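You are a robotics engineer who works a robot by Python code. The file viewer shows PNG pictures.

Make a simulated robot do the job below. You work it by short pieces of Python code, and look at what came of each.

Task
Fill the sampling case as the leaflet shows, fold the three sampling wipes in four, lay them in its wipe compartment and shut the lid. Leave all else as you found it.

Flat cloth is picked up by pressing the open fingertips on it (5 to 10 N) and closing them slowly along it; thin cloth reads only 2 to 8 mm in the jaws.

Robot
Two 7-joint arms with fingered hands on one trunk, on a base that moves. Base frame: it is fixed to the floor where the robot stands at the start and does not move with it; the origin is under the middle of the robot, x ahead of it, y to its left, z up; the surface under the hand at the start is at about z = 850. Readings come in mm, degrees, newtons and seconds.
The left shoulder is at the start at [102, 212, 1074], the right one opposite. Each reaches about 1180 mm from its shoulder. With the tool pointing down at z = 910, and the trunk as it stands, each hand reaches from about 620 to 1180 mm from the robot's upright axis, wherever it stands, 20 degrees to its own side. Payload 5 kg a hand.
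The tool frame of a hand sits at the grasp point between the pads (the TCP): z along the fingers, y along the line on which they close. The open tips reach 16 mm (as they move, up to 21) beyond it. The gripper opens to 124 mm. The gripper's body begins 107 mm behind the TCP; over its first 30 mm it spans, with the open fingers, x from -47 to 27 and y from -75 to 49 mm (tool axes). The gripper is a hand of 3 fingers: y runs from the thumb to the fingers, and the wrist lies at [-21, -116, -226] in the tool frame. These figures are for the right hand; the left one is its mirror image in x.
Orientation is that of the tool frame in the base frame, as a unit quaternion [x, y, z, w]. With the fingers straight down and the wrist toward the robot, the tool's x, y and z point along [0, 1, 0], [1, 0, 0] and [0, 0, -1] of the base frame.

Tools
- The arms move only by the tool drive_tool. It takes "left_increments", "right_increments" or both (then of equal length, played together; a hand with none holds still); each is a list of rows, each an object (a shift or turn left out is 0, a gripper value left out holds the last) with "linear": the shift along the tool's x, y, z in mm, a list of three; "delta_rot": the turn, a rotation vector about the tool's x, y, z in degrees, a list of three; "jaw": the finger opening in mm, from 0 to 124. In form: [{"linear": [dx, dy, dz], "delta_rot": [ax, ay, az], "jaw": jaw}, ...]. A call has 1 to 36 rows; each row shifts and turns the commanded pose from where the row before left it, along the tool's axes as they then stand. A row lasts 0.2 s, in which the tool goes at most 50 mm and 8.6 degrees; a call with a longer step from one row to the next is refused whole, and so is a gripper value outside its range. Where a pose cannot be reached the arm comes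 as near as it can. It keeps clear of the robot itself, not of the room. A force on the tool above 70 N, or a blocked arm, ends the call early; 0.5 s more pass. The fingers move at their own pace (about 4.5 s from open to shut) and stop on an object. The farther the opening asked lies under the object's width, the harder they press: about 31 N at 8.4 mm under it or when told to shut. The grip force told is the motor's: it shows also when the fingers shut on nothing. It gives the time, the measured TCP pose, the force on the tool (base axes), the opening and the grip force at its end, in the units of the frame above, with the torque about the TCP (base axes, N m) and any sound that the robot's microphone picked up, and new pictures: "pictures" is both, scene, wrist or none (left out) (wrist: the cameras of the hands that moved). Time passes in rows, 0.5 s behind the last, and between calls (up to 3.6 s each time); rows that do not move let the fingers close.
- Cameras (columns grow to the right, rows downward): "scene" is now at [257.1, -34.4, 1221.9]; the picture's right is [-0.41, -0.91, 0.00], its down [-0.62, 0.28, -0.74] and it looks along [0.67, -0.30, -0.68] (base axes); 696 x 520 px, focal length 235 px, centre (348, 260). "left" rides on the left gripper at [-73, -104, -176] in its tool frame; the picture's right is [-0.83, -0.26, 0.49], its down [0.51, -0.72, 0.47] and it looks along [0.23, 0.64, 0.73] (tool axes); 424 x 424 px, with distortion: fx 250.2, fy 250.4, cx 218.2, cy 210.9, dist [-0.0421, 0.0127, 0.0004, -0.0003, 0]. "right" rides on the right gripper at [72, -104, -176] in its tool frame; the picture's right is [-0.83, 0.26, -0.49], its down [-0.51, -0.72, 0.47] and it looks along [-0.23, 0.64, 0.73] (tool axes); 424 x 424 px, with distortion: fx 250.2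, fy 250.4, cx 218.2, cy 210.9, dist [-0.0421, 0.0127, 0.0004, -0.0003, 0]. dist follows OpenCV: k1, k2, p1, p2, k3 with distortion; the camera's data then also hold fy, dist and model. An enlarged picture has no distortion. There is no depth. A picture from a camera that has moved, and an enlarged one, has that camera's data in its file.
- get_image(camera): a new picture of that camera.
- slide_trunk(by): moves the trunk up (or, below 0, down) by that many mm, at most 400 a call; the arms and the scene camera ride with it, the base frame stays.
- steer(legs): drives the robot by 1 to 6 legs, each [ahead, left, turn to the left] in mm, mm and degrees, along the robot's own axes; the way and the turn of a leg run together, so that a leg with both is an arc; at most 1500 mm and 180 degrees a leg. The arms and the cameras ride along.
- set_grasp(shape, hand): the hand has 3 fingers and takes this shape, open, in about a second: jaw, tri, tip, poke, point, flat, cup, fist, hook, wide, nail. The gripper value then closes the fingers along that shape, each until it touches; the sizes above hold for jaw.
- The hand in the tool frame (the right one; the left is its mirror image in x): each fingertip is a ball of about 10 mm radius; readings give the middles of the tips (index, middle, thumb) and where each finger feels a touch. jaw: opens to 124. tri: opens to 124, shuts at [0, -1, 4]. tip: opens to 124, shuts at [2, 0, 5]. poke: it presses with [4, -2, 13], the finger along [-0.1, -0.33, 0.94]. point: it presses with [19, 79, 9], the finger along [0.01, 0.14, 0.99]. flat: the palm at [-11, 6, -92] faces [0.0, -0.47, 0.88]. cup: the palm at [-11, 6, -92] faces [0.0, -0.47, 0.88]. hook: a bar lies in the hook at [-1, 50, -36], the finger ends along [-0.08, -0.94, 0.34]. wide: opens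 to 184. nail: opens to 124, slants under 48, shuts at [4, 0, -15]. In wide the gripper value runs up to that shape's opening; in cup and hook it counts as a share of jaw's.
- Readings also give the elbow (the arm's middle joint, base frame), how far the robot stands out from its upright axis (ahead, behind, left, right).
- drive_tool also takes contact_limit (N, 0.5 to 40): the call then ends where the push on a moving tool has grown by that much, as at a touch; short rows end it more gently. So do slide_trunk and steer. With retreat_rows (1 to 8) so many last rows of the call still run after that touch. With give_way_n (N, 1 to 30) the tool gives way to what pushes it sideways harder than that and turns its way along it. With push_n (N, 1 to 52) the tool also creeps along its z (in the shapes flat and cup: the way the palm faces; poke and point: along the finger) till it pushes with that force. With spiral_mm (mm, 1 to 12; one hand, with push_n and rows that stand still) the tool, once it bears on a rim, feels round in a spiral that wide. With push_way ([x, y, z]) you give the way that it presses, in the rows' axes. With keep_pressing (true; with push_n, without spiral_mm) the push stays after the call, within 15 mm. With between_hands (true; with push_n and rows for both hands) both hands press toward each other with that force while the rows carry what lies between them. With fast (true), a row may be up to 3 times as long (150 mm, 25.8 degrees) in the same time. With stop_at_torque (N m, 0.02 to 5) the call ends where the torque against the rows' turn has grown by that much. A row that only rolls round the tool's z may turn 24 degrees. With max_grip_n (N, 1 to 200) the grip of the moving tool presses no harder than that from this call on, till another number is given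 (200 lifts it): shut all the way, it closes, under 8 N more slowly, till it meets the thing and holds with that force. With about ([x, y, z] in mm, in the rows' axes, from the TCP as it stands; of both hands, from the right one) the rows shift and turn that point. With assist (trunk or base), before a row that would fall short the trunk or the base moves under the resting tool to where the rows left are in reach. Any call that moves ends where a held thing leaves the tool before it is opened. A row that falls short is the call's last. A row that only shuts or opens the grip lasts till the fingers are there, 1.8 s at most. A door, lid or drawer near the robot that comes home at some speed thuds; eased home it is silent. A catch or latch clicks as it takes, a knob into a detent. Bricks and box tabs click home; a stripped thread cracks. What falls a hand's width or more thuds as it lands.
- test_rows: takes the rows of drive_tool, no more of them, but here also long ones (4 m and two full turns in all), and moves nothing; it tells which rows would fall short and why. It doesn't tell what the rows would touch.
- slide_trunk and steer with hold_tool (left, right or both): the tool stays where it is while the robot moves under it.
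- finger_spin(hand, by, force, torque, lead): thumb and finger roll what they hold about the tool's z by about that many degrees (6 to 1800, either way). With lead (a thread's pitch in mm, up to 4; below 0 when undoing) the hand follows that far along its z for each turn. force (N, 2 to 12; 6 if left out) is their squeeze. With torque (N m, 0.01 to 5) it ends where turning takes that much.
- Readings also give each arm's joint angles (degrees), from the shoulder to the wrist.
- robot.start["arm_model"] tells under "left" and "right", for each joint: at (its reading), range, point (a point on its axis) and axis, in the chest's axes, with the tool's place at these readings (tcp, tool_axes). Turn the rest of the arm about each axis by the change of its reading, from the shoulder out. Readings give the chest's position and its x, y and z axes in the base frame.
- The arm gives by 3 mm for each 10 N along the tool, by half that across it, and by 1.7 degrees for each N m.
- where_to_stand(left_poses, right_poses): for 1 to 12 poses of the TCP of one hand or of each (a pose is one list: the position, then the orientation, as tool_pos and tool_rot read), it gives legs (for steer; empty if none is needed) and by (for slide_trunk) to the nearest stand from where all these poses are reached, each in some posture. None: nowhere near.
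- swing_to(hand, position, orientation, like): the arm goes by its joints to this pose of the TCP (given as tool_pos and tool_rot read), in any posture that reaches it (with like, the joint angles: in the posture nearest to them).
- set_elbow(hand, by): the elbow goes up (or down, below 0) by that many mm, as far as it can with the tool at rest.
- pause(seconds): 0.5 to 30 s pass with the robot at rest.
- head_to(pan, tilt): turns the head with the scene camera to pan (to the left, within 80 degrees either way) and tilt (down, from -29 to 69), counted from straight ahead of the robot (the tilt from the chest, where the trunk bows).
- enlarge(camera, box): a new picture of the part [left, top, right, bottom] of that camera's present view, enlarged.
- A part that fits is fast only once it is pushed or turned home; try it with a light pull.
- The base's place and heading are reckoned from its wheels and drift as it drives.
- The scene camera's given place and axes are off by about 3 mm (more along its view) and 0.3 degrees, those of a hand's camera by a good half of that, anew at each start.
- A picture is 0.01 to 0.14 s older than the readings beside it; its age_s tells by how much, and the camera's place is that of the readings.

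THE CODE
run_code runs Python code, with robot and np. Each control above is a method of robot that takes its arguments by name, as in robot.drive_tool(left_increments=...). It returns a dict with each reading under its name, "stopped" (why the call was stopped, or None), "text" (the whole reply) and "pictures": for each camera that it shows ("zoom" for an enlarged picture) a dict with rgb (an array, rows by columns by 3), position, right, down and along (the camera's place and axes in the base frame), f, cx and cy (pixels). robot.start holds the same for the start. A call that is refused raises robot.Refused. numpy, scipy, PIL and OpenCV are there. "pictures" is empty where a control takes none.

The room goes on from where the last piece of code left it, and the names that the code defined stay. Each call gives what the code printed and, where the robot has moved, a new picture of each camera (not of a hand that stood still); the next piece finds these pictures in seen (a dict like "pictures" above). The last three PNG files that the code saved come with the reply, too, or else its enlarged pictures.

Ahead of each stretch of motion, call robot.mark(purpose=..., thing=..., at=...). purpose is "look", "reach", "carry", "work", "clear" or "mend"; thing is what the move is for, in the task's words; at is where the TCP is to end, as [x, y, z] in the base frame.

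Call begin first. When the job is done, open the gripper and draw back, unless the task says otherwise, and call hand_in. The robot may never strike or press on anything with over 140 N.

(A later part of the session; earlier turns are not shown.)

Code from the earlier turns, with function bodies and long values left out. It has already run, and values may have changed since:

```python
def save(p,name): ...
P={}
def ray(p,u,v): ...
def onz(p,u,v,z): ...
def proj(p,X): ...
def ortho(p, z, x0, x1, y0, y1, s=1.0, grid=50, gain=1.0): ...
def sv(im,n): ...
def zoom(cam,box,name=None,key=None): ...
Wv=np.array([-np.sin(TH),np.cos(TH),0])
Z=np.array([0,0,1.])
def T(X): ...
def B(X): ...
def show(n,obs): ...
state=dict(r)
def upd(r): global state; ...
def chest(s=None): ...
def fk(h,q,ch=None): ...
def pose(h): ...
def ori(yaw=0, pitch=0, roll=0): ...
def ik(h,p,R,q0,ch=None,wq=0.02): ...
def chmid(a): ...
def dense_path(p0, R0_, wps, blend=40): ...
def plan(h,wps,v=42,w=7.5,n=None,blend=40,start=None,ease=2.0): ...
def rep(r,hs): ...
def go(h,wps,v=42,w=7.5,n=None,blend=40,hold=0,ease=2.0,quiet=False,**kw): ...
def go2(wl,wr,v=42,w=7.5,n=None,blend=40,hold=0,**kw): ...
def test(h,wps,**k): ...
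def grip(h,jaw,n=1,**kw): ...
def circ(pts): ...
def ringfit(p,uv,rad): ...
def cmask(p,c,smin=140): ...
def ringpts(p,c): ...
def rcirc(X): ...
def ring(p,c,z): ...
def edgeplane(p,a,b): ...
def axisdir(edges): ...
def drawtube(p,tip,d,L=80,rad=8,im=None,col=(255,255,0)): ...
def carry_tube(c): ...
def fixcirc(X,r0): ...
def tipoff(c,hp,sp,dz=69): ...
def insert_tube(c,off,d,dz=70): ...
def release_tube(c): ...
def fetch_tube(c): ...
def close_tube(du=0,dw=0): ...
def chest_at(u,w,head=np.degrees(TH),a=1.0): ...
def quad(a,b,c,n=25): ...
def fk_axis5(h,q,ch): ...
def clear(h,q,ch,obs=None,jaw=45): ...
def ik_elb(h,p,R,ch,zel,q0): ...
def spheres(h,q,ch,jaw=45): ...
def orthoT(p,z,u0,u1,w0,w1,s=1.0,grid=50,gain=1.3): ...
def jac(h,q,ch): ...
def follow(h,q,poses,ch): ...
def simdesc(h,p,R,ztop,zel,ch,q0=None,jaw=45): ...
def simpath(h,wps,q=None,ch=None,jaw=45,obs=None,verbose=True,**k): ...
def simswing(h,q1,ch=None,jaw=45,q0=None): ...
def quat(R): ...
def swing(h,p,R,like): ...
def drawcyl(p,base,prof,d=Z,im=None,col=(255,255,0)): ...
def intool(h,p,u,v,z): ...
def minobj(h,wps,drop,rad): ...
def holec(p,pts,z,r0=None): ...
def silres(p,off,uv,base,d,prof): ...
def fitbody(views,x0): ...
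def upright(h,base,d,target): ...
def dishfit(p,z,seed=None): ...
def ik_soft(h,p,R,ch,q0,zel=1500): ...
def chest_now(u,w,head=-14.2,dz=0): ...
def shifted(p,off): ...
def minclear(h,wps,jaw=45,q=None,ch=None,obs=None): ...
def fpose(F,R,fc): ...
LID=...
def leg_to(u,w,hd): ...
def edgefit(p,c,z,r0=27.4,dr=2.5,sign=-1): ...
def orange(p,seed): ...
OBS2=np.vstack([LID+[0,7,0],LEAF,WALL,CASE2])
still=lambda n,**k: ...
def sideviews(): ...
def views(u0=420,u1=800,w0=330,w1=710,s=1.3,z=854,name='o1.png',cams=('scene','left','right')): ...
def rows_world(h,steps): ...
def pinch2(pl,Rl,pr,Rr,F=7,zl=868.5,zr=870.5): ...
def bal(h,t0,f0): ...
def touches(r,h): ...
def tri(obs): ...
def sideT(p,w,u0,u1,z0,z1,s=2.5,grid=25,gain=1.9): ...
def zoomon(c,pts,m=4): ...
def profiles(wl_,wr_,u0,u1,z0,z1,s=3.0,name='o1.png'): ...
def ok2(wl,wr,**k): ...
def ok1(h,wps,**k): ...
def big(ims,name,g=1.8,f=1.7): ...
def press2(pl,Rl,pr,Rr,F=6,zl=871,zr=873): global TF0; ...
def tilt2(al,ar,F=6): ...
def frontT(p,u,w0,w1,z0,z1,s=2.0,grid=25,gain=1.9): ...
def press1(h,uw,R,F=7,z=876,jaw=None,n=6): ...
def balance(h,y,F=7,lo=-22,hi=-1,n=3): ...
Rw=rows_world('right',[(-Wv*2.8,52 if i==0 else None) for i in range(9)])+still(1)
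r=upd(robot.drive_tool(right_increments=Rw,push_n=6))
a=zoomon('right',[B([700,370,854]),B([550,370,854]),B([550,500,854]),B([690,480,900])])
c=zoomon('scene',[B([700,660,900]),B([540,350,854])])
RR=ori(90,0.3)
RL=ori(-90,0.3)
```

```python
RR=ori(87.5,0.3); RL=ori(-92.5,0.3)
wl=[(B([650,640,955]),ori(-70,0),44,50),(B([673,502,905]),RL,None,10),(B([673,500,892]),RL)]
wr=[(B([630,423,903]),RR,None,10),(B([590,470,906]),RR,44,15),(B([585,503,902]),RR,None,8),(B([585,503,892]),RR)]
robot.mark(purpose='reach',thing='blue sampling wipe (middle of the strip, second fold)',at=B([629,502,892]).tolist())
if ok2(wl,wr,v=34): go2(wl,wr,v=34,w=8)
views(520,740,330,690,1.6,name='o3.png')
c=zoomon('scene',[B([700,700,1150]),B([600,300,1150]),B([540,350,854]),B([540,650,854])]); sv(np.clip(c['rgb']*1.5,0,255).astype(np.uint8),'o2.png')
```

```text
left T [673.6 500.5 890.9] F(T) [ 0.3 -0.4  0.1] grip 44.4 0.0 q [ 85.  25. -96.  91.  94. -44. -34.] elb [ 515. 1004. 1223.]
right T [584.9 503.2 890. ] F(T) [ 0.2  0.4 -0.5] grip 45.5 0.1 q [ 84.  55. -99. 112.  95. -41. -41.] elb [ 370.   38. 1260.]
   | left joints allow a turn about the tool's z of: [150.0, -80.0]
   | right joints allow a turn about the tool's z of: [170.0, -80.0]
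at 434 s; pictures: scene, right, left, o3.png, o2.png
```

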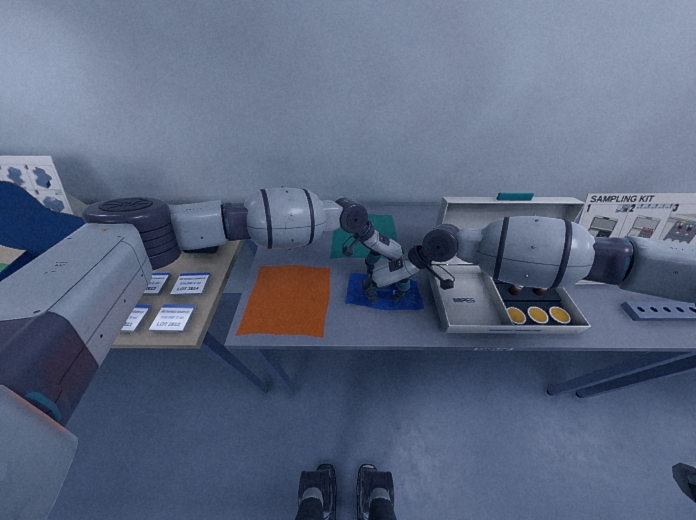

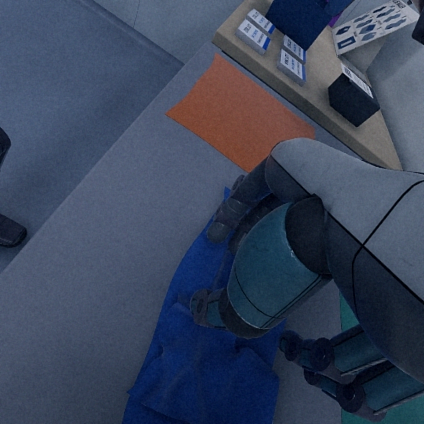

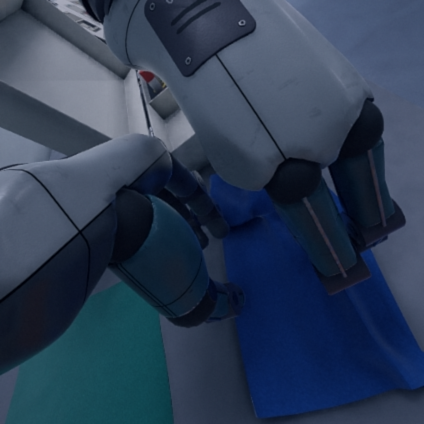

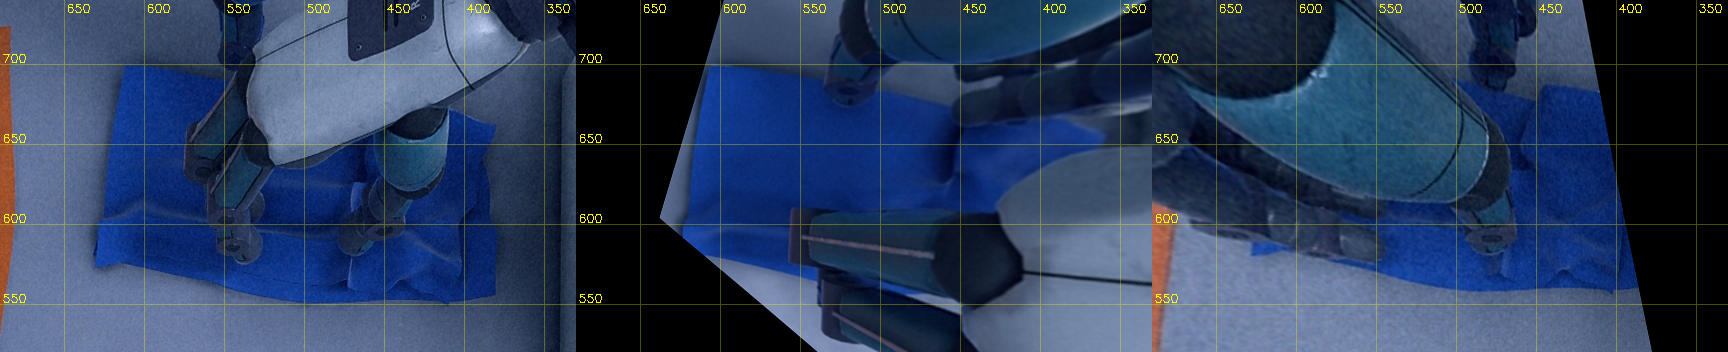

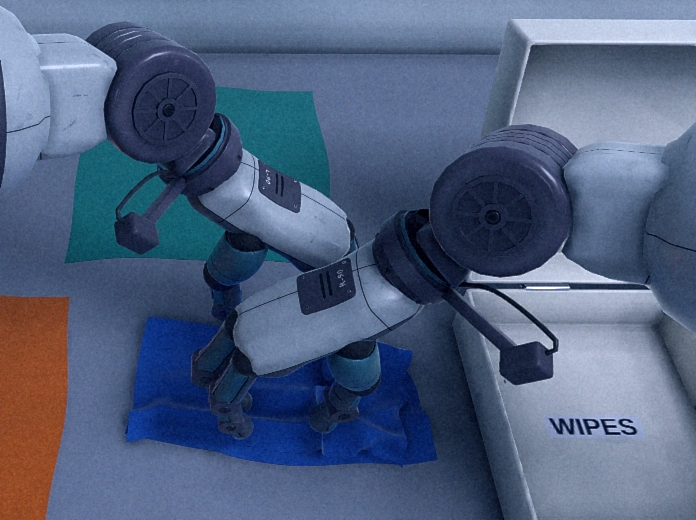

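```python
def balance2(ys,F=7,lo=-22,hi=-1,n=4):
    for i in range(n):
        a={h:(0.0 if lo<=ys[h]<=hi else float(np.clip((-11-ys[h])/50,-0.7,0.7))) for h in ys}
        if not any(a.values()): break
        r=upd(robot.drive_tool(left_increments=[{'delta_rot':[a['left'],0,0]}]+still(2),right_increments=[{'delta_rot':[a['right'],0,0]}]+still(2),push_n=F))
        b={h:bal(h,*TF0[h]) for h in ys}; ys={h:b[h][0][1] for h in ys}; print('tilt',a,b)
    return ys
def cop(): return {h:bal(h,*TF0[h])[0][1] for h in ('left','right')}
RR=ori(87.5,0.1); RL=ori(-92.5,0.1)
if ok2([(B([668.5,494,872]),RL)],[(B([585,500,874]),RR)]):
    press2((668.5,494),RL,(585,500),RR,F=7,zl=872,zr=874)
    ys=balance2(cop()); print(ys)
    c=zoomon('scene',[B([700,640,900]),B([540,360,854])]); sv(np.clip(c['rgb']*1.7,0,255).astype(np.uint8),'o2.png')
    a=zoomon('left',[B([700,440,854]),B([640,550,854]),B([700,550,854])]); b=zoomon('right',[B([550,440,854]),B([620,440,854]),B([550,560,854])]); big([a,b],'o1.png')
```

```text
left T [668.6 493.6 871.8] F(T) [ 0.1 -0.2  0.3] grip 44.4 0.0 q [ 84.  24. -97.  91.  92. -43. -32.] elb [ 515.  996. 1213.]
right T [585.1 499.3 873.8] F(T) [ 0.2  0.1 -0.3] grip 45.5 0.2 q [ 82.  55. -99. 112.  95. -40. -41.] elb [ 369.   39. 1253.]
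   | left joints allow a turn about the tool's z of: [150.0, -80.0]
   | right joints allow a turn about the tool's z of: [160.0, -80.0]
left T [668.4 493.6 865.4] F(T) [ 1.1  0.4 10.3] grip 44.0 0.0 q [ 83.  24. -97.  90.  92. -43. -33.] elb [ 514.  995. 1208.]
right T [584.3 500.3 867.9] F(T) [0.6 0.  9.2] grip 44.0 5.0 q [ 82.  55. -99. 111.  95. -40. -42.] elb [ 368.   40. 1248.]
   | left_mean force: [0.51, -0.02, 4.83]
   | left_touch: [[-12.6, 30.7, 16.6], -, -]
   | right_mean force: [0.58, -0.22, 4.42]
   | left joints allow a turn about the tool's z of: [150.0, -80.0]
   | right joints allow a turn about the tool's z of: [170.0, -80.0]
left (array([-5.6,  8.4]), array([  1. ,  -0.6, -10. ])) [[-12.6, 30.7, 16.6], None, None] [[-8.0, 30.3, 5.2], [16.2, 31.8, 5.0], [-0.3, -32.4, 3.0]]
right (array([ 4.9, -7.8]), array([-0.4, -0. , -9.5])) None [[8.2, 30.7, 4.0], [-15.2, 30.8, 4.2], [0.0, -31.5, 3.0]]
tilt {'left': -0.38799999999999996, 'right': 0.0} {'left': (array([ 16.3, -31.8]), array([ 0.4, -0.2, -3.8])), 'right': (array([-0.4,  7.7]), array([ 1. ,  0.3, -5.5]))}
tilt {'left': 0.41600000000000004, 'right': -0.374} {'left': (array([-2.3, -6.1]), array([-0.9,  0.3, -7.9])), 'right': (array([  3.7, -19.4]), array([ 0.7, -0.4, -7.3]))}
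{'left': np.float64(-6.1), 'right': np.float64(-19.4)}
at 439 s; pictures: scene, right, left, o2.png, o1.png
```

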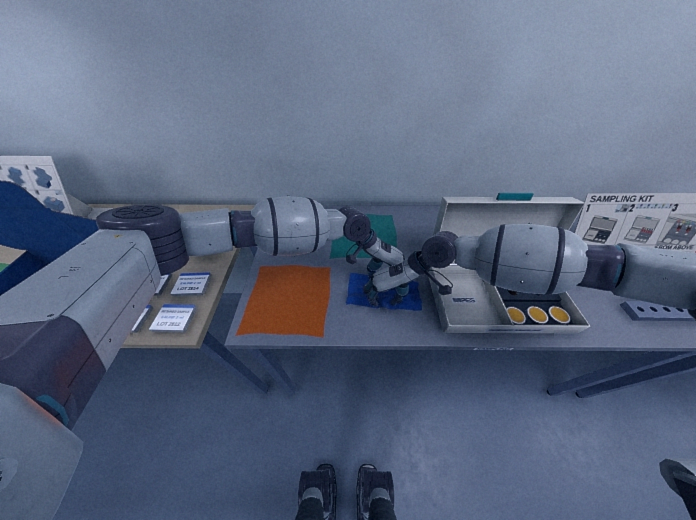

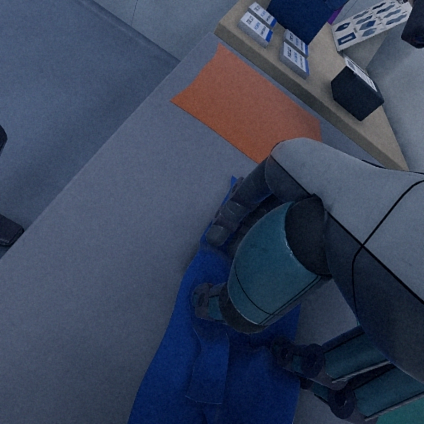

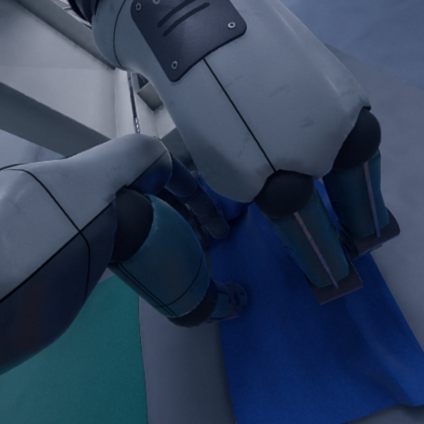

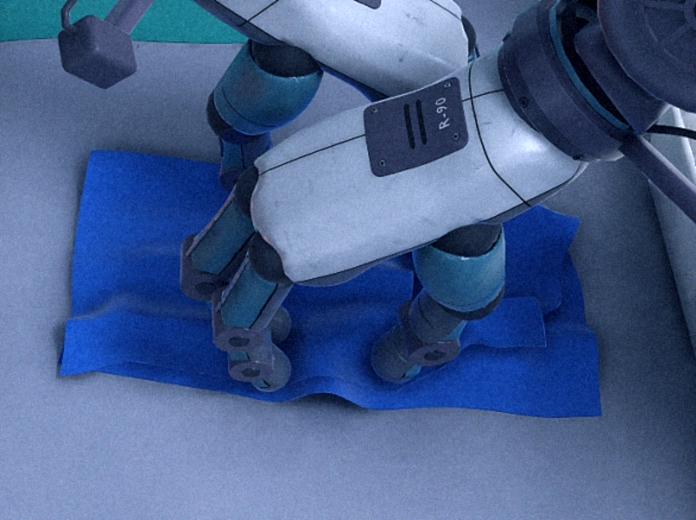

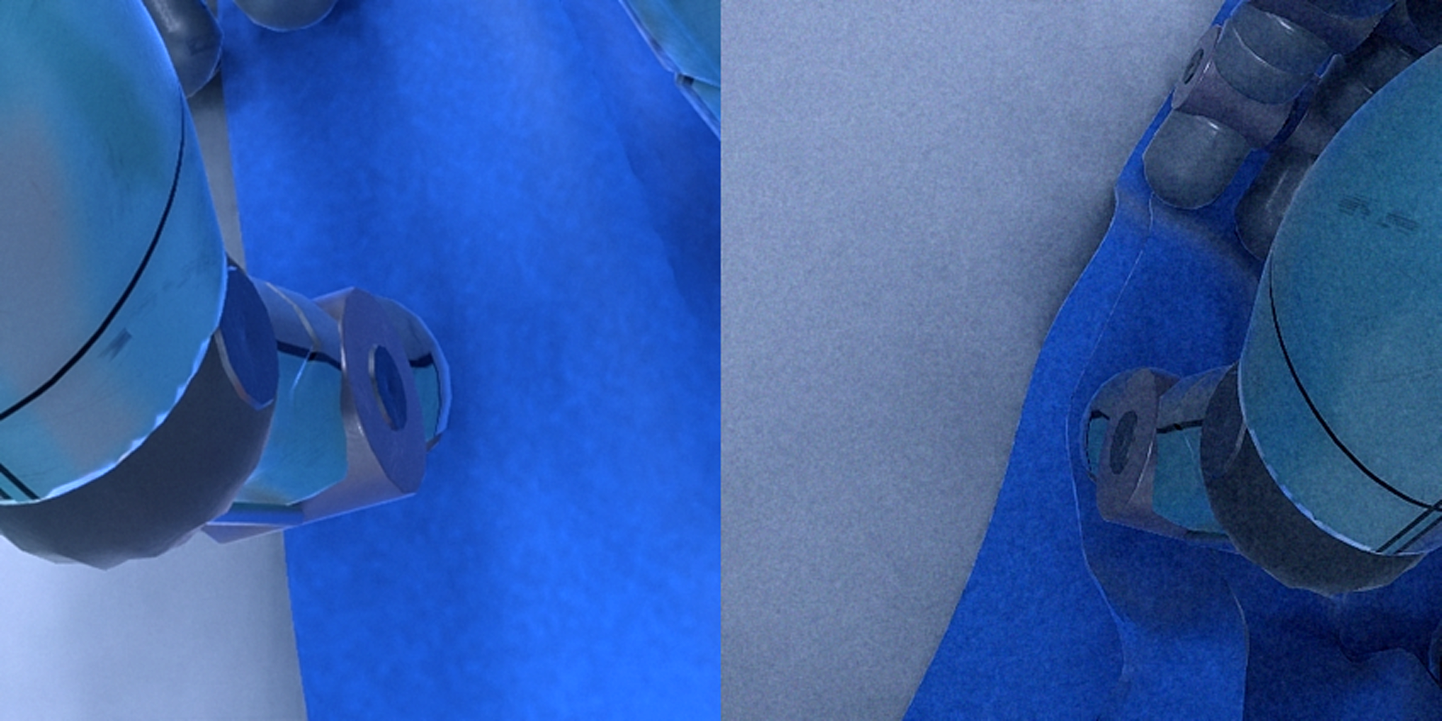

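```python
robot.mark(purpose='work',thing='blue sampling wipe (second fold)',at=B([627,497,1040]).tolist())
rows=[{'jaw':0.0}]+still(3)
r=upd(robot.drive_tool(left_increments=rows,right_increments=rows,push_n=6,max_grip_n=25)); rep(r,['left','right']); print(state['left_fingertips'],state['right_fingertips'])
go2([(B([669,495,905]),None)],[(B([584,499,907]),None)],v=14)
if state['left_grip_force']>15 and state['right_grip_force']>15:
    RR=ori(90,0); RL=ori(-90,0)
    wl=[(B([668,494,1030]),RL)]; wr=[(B([581,497,1032]),RR)]
    if ok2(wl,wr,v=28): go2(wl,wr,v=28,hold=2)
c=zoomon('scene',[B([700,600,1050]),B([540,400,854]),B([540,600,854]),B([600,400,1050])]); sv(np.clip(c['rgb']*1.7,0,255).astype(np.uint8),'o2.png'); P['hang']=c
a=zoomon('left',[B([700,440,854]),B([560,550,854]),B([700,550,854]),B([670,495,1030])]); b=zoomon('right',[B([550,440,854]),B([690,440,854]),B([550,560,854]),B([580,497,1030])]); big([a,b],'o1.png'); P['hl']=a; P['hr']=b
```

```text
left T [668.6 494.  865.8] F(T) [ 0.6 -0.2  6.3] grip 0.0 24.7 q [ 83.  24. -97.  90.  92. -43. -33.] elb [ 514.  995. 1208.]
right T [585.4 500.4 867.2] F(T) [1.6 0.5 6.7] grip 5.7 24.6 q [ 81.  55. -98. 111.  95. -40. -43.] elb [ 367.   40. 1247.]
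   | left_mean force: [0.21, -0.11, 5.39]
   | right_mean force: [0.65, 0.03, 6.64]
   | left joints allow a turn about the tool's z of: [150.0, -80.0]
   | right joints allow a turn about the tool's z of: [170.0, -80.0]
[[-10.2, 6.0, 5.1], [15.1, 1.5, 2.2], [-0.6, -11.3, 3.8]] [[9.2, 10.8, 3.8], [-15.0, 10.3, 3.4], [0.6, -7.6, 1.2]]
left T [669.5 495.  902. ] F(T) [-0.6 -0.7 -0.2] grip 0.0 25.0 q [ 85.  25. -95.  93.  92. -46. -31.] elb [ 516. 1002. 1225.]
right T [583.6 498.7 904.1] F(T) [ 0.9  0.1 -0.5] grip 3.5 24.8 q [ 83.  57. -97. 114.  96. -42. -41.] elb [ 360.   31. 1261.]
   | left joints allow a turn about the tool's z of: [150.0, -80.0]
   | right joints allow a turn about the tool's z of: [170.0, -80.0]
left T [ 667.6  494.7 1029.7] F(T) [-1.  -0.7  0.1] grip 0.0 25.1 q [ 93.  27. -91.  99.  95. -51. -23.] elb [ 524. 1020. 1292.]
right T [ 580.   497.3 1032.1] F(T) [ 1.   0.5 -0.6] grip 3.5 25.2 q [ 92.  59. -92. 120. 102. -52. -38.] elb [ 356.   17. 1314.]
   | left_mean force: [-1.35, -0.2, 0.04]
   | right_mean force: [1.2, 0.13, -0.51]
   | left joints allow a turn about the tool's z of: [150.0, -80.0]
   | right joints allow a turn about the tool's z of: [170.0, -80.0]
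at 446 s; pictures: scene, right, left, o2.png, o1.png
```

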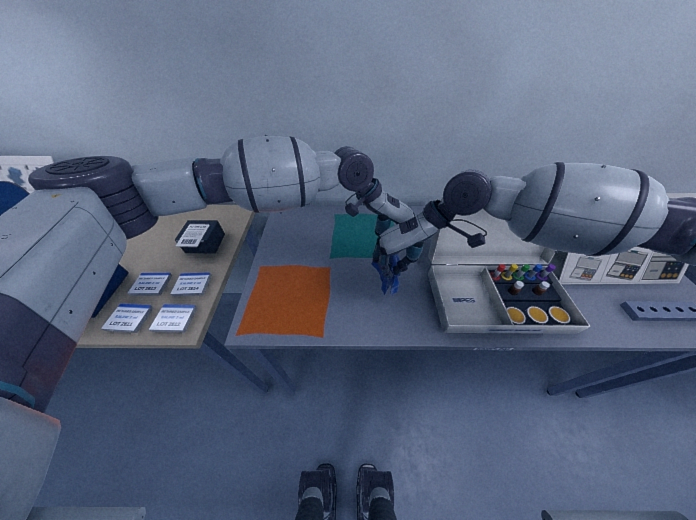

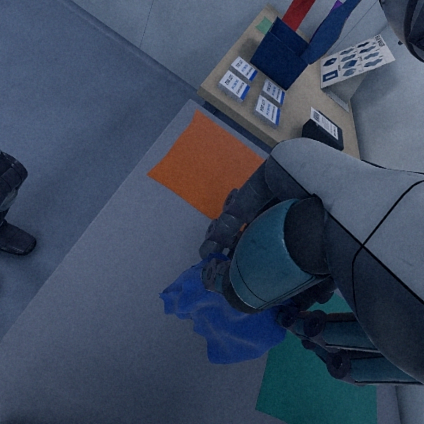

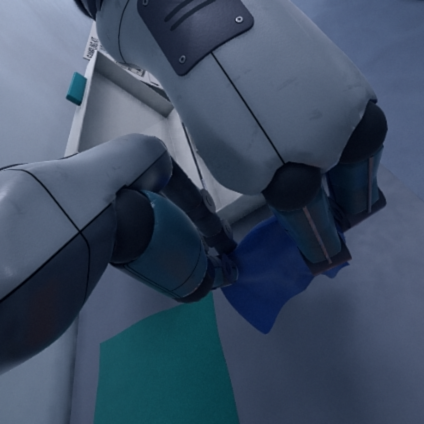

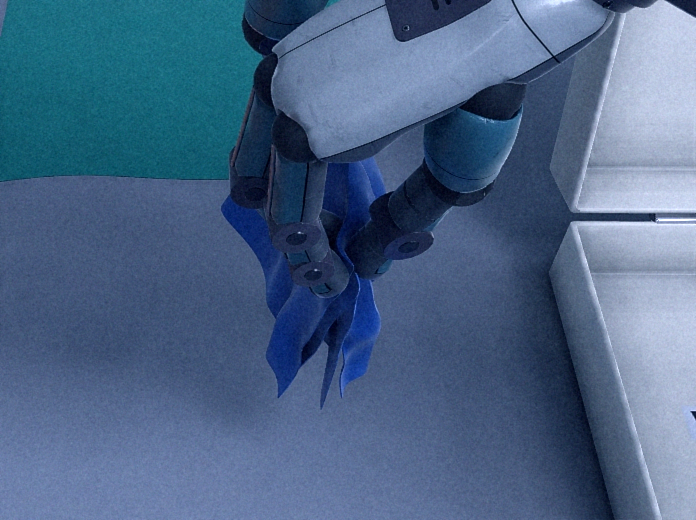

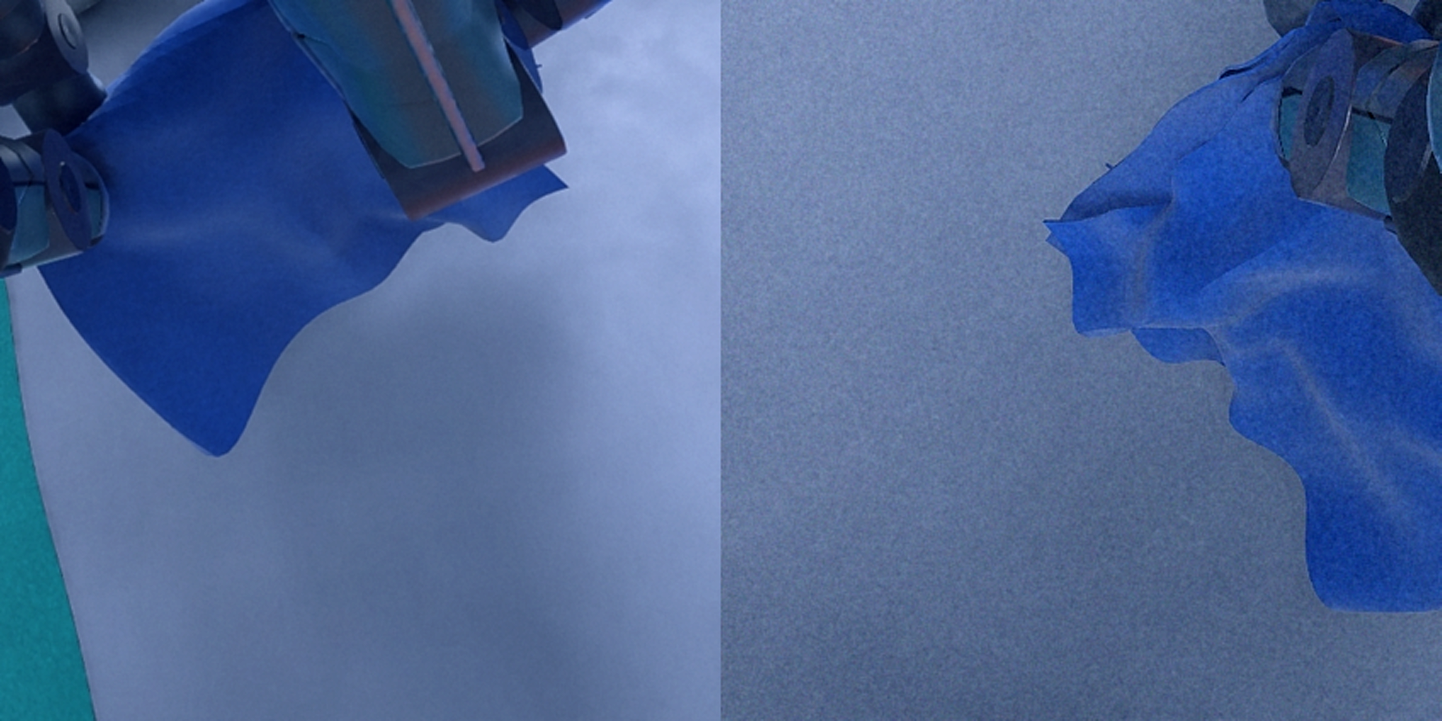

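```python
s=P['hang']
print('left far corner',tri([(P['hl'],(128,268)),(s,(222,205))]))
print('left near corner',tri([(P['hl'],(334,110)),(s,(278,397))]))
print('right near',tri([(P['hr'],(191,130)),(s,(342,398))]), tri([(P['hr'],(191,130)),(s,(321,408))]))
print('right far',tri([(P['hr'],(355,357)),(s,(385,195))]))
c=zoomon('scene',[B([720,350,900]),B([480,350,858]),B([480,40,858]),B([700,40,990])]); P['case']=c
sv(np.clip(c['rgb']*1.3,0,255).astype(np.uint8),'o1.png')
sv(np.hstack([orthoT(c,z,470,740,30,360,1.7,50,1.2) for z in (900,955)]),'o2.png')
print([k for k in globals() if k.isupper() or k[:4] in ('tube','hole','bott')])
```

```text
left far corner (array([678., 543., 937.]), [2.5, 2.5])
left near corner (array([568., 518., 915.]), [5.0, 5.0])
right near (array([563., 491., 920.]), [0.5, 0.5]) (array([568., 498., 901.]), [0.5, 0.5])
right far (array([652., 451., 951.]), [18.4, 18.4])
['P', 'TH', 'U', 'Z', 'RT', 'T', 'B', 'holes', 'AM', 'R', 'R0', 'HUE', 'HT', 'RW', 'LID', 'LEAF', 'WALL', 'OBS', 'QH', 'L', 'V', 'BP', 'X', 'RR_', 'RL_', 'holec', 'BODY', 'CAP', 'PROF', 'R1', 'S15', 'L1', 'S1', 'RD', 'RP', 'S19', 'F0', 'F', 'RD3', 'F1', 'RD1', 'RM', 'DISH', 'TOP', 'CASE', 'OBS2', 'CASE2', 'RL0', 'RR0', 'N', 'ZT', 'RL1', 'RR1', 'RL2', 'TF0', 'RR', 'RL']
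at 447 s; pictures: o1.png, o2.png
```

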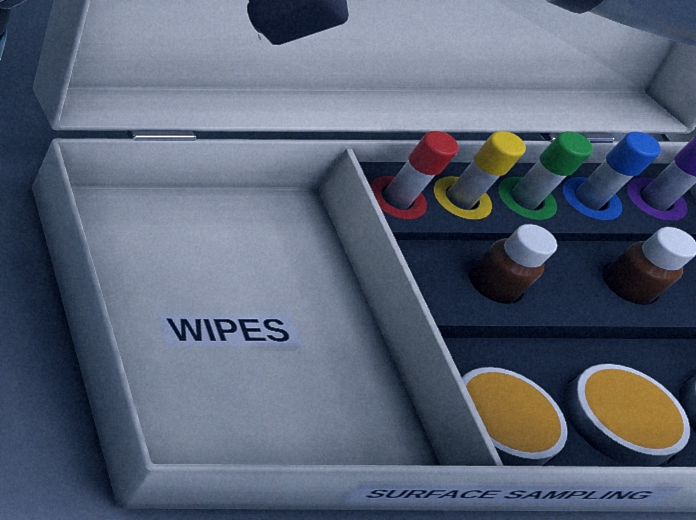

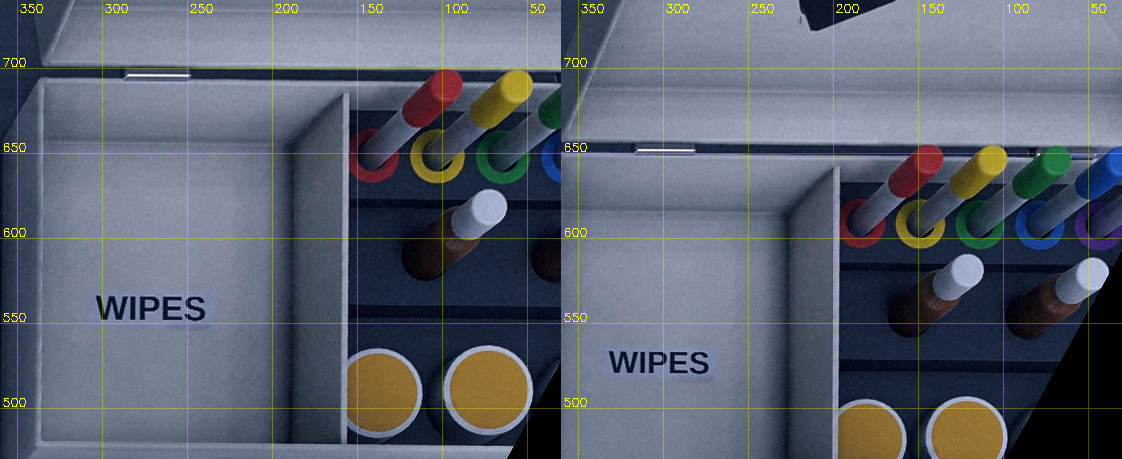

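```python
def pair(pts,ul0,d=86,dz=2,dw=2.5):
    wl=[(B([u,w,z]),RL,None,b) for u,w,z,b in pts]; wr=[(B([u-d,w+dw,z+dz]),RR,None,b) for u,w,z,b in pts]; return wl,wr
wl,wr=pair([(630,420,975,35),(624,320,956,30),(624,246,916,20),(624,206,896,0)],0)
c=min(minclear('left',wl,jaw=5,obs=OBS2),minclear('right',wr,jaw=5,obs=OBS2))
if c>8 and ok2(wl,wr,v=20):
    robot.mark(purpose='carry',thing='blue sampling wipe, folded in four (into the wipe compartment)',at=B([581,207,897]).tolist())
    go2(wl,wr,v=20,hold=2)
    c=zoomon('scene',[B([700,380,900]),B([480,380,858]),B([480,140,858]),B([700,140,990])]); sv(np.clip(c['rgb']*1.5,0,255).astype(np.uint8),'o2.png')
    a=zoomon('left',[B([690,340,900]),B([500,340,900]),B([690,180,858])]); b=zoomon('right',[B([500,340,900]),B([500,150,858]),B([650,150,858])]); big([a,b],'o1.png',g=1.5)
```

```text
min clear ('tips', 20) at [624. 206. 896.] end q [ 84.  -7. -97.  70.  84. -43. -15.]
min clear ('ttip', 22) at [538. 208. 898.] end q [ 80.  81. -95. 105. 120. -55. -85.]
left T [624.5 205.4 895.9] F(T) [-0.3 -0.2  0.3] grip 0.0 25.0 q [ 82.  -7. -94.  70.  81. -45. -15.] elb [ 529.  742. 1197.]
right T [539.5 208.6 897. ] F(T) [ 0.5 -0.1 -0.7] grip 3.5 25.2 q [ 80.  80. -95. 105. 120. -55. -85.] elb [ 189.  -55. 1313.]
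   | left_mean force: [-0.39, -0.04, 0.27]
   | right_mean force: [0.5, -0.08, -0.6]
   | left joints allow a turn about the tool's z of: [50.0, -80.0]
   | right joints allow a turn about the tool's z of: [50.0, -70.0]
at 452 s; pictures: scene, right, left, o2.png, o1.png
```

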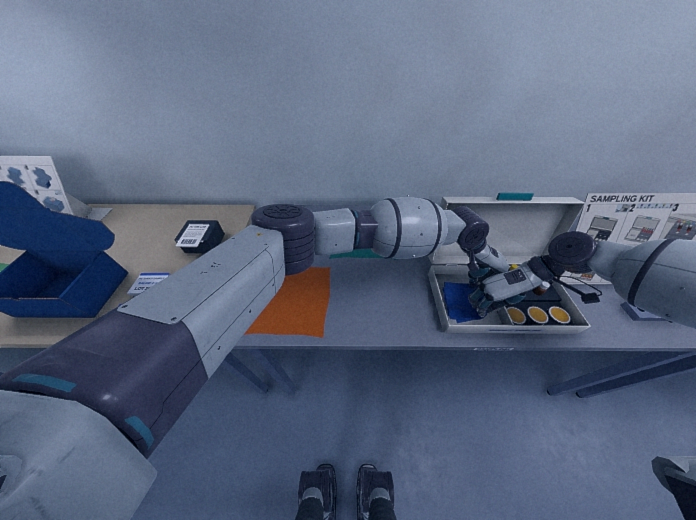

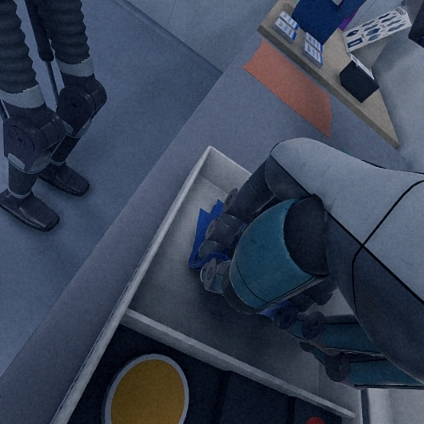

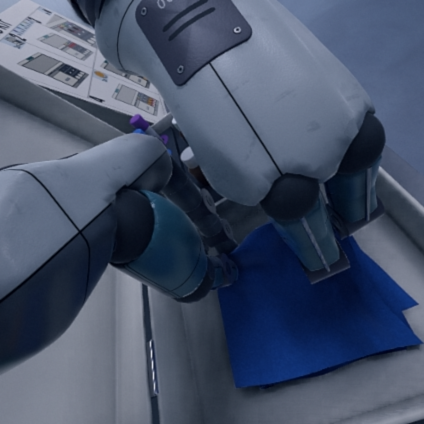

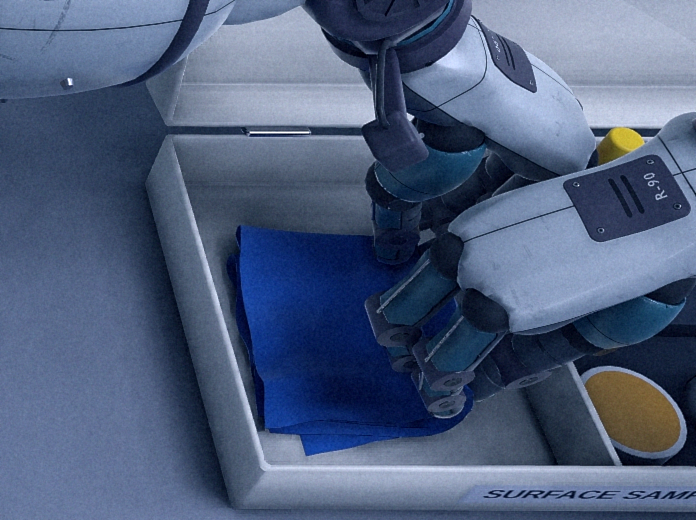

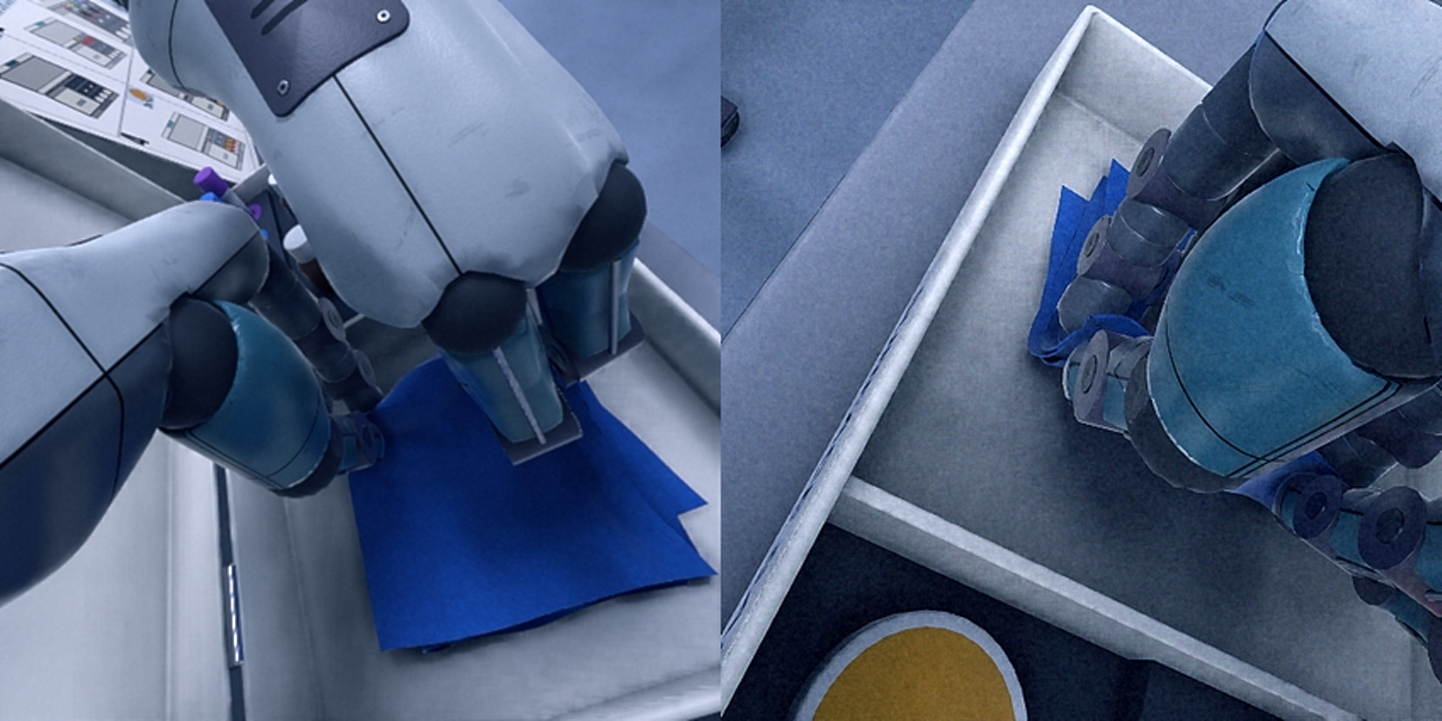

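```python
robot.mark(purpose='clear',thing='blue sampling wipe',at=B([581,215,970]).tolist())
rows=rows_world('left',[(-Wv*2,20),(-Wv*1.5,None),(Z*0,None),(Z*0,None)]); rws=rows_world('right',[(-Wv*2,22),(-Wv*1.5,None),(Z*0,None),(Z*0,None)])
r=upd(robot.drive_tool(left_increments=rows,right_increments=rws)); rep(r,['left','right'])
go2([(B([626,203,925]),RL,None,10),(B([632,240,975]),RL)],[(B([538,206,927]),RR,None,10),(B([532,240,977]),RR)],v=22)
c=zoomon('scene',[B([700,380,900]),B([480,380,858]),B([480,140,858]),B([700,140,990])]); sv(np.clip(c['rgb']*1.5,0,255).astype(np.uint8),'o2.png')
a=zoomon('left',[B([690,340,900]),B([500,340,900]),B([690,150,858])]); b=zoomon('right',[B([500,340,900]),B([500,150,858]),B([650,150,858])]); big([a,b],'o1.png',g=1.5)
```

```text
left T [624.4 202.2 896. ] F(T) [-0.  -0.2  0.1] grip 21.3 0.1 q [ 82.  -7. -94.  70.  81. -46. -15.] elb [ 529.  738. 1197.]
right T [539.7 204.5 897.2] F(T) [ 0.1  0.4 -0.6] grip 22.4 0.1 q [ 80.  80. -95. 104. 120. -55. -86.] elb [ 188.  -55. 1314.]
   | left_mean force: [0.0, -0.19, 0.16]
   | right_mean force: [0.14, 0.23, -0.54]
   | left joints allow a turn about the tool's z of: [50.0, -80.0]
   | right joints allow a turn about the tool's z of: [50.0, -70.0]
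left T [632.2 239.6 975.2] F(T) [ 0.3 -0.2  0.1] grip 21.3 0.2 q [ 88.  -2. -92.  78.  83. -50. -12.] elb [ 549.  785. 1239.]
right T [532.2 240.4 977. ] F(T) [-0.2  0.1 -0.6] grip 21.1 0.0 q [ 84.  83. -90. 113. 118. -59. -75.] elb [ 171.  -60. 1330.]
   | left joints allow a turn about the tool's z of: [70.0, -80.0]
   | right joints allow a turn about the tool's z of: [170.0, -80.0]
at 455 s; pictures: scene, right, left, o2.png, o1.png
```

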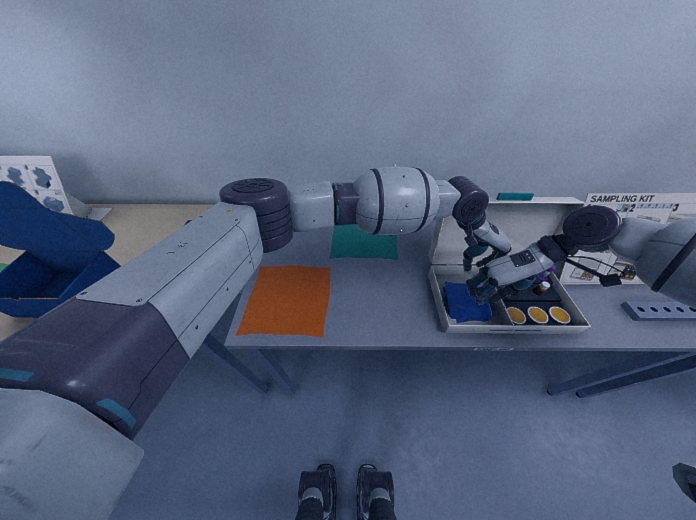

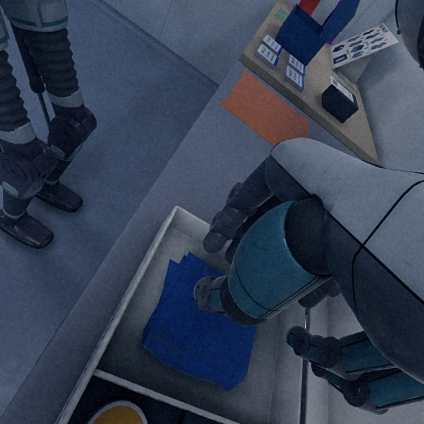

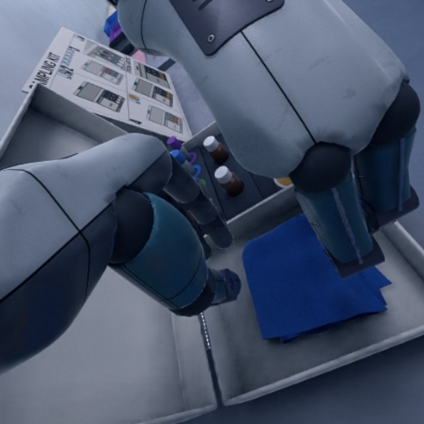

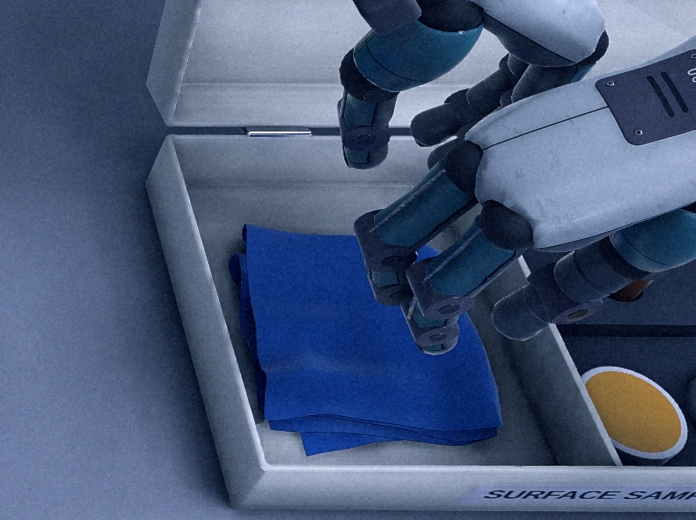

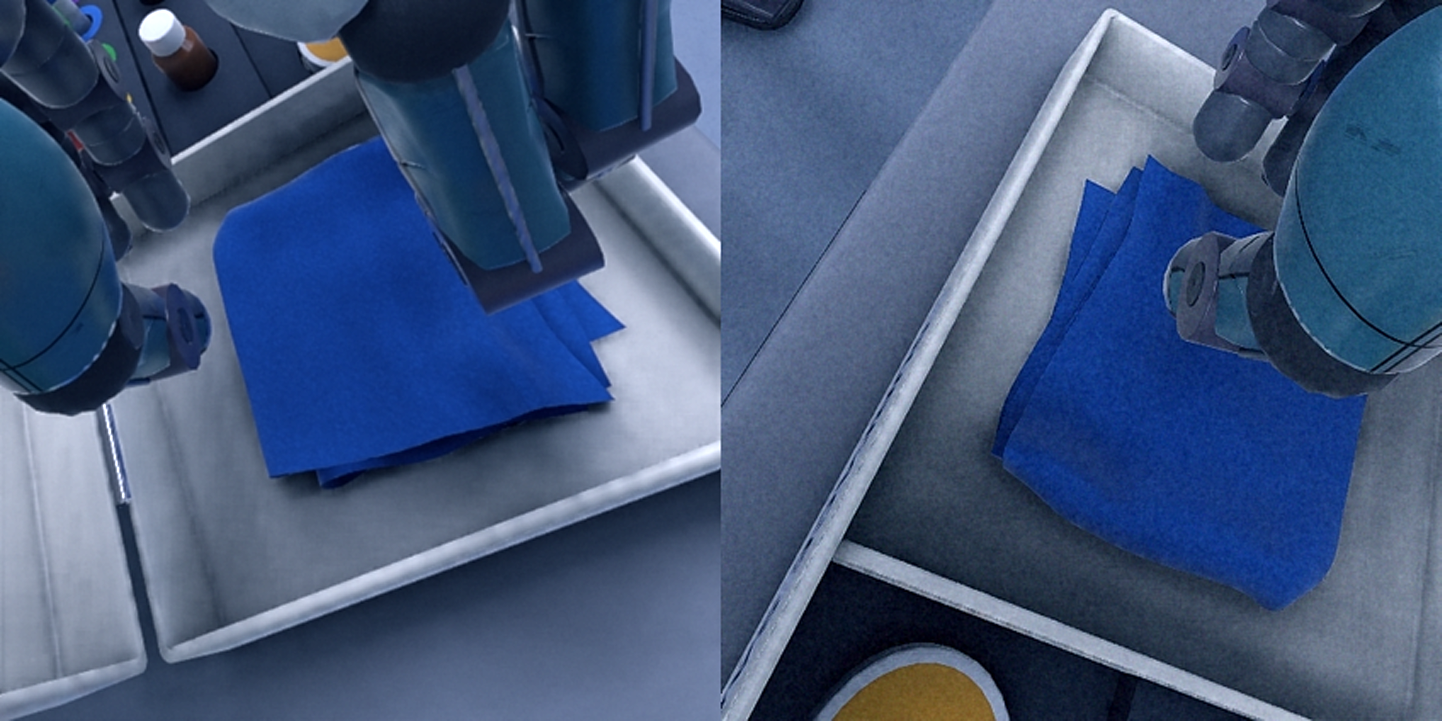

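```python
for yaw in (12,0,-10):
    Rr=ori(yaw,0.3)
    wr=[(B([540,380,1000]),ori(70,0),44,50),(B([700,450,970]),ori(20,0),None,50),(B([896,447,900]),Rr,None,10),(B([896,447,868]),Rr)]
    simpath('right',wr,jaw=44,obs=OBS2)
Rl=ori(-8,0.3)
wl=[(B([650,480,1000]),ori(-70,0),44,50),(B([760,660,970]),ori(-20,0),None,50),(B([896,666,900]),Rl,None,10),(B([896,666,868]),Rl)]
simpath('left',wl,jaw=44,obs=OBS2)
print(T(LID).min(0) if False else np.array([T(x) for x in LID]).min(0),np.array([T(x) for x in LID]).max(0))
```

```text
right 18 rows end q [ 81.  39. -89.  80.  49. -45.  45.] elb [ 453.  137. 1216.] min clear ('fore', -15) row 17 end [('fore', -15), ('cuff', 28)] err 0.0 qmin [ 81.  39. -93.  80.  46. -58. -73.] qmax [ 87.  83. -89. 126. 118. -42.  51.]
right 18 rows end q [ 79.  38. -88.  82.  41. -53.  60.] elb [ 455.  146. 1207.] min clear ('fore', 2) row 17 end [('fore', 2), ('cuff', 44)] err 0.0 qmin [ 79.  38. -93.  82.  41. -58. -73.] qmax [ 87.  83. -87. 126. 118. -42.  60.]
right 18 rows end q [ 79.  36. -87.  82.  37. -60.  71.] elb [ 460.  156. 1201.] min clear ('fore', 9) row 17 end [('fore', 9), ('cuff', 59)] err 0.0 qmin [ 79.  36. -93.  82.  37. -62. -73.] qmax [ 87.  83. -86. 126. 117. -42.  71.]
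left 19 rows end q [ 80.  28. -89.  79.  41. -54.  59.] elb [ 498. 1025. 1198.] min clear ('tips', 53) row 3 end [('fing', 149), ('tips', 157)] err 0.0 qmin [ 80.  -0. -93.  79.  41. -60. -10.] qmax [ 90.  39. -88. 109.  83. -49.  59.]
[603.4 102.9 888. ] [ 804.8  517.9 1131. ]
at 455 s; pictures: none, as the robot has not moved
```

```python
Rl=ori(-6,-3); Rr=ori(6,-3)
wl=[(B([650,480,1000]),ori(-75,0),44,50),(B([740,660,960]),ori(-15,-2),None,40),(B([762,664,890]),Rl)]
wr=[(B([530,330,995]),ori(75,0),44,50),(B([660,445,965]),ori(15,-2),None,50),(B([758,452,892]),Rr)]
c=min(minclear('left',wl,jaw=44,obs=OBS2),minclear('right',wr+[(B([758,452,868]),Rr)],jaw=44,obs=OBS2))
if c>20 and ok2(wl,wr,v=38,w=8):
    robot.mark(purpose='reach',thing='green sampling wipe (near corners)',at=B([760,558,891]).tolist())
    go2(wl,wr,v=38,w=8)
    views(730,1060,390,730,1.5,name='o3.png')
```

```text
min clear ('tips', 53) at [642. 375. 989.] end q [ 79.  36. -89. 102.  37. -67.  71.]
min clear ('cuff', 61) at [758. 452. 873.] end q [ 77.  48. -89. 103.  38. -58.  64.]
left T [760.9 664.6 889.6] F(T) [-0.  -0.3  0.1] grip 43.8 0.1 q [ 79.  36. -89. 102.  37. -67.  70.] elb [ 464. 1087. 1200.]
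right T [758.2 451.4 891.4] F(T) [0.1 0.1 0.1] grip 42.0 0.1 q [ 79.  49. -90. 105.  40. -59.  64.] elb [ 400.   74. 1228.]
   | left joints allow a turn about the tool's z of: [210.0, -120.0]
   | right joints allow a turn about the tool's z of: [120.0, -210.0]
at 459 s; pictures: scene, right, left, o3.png
```

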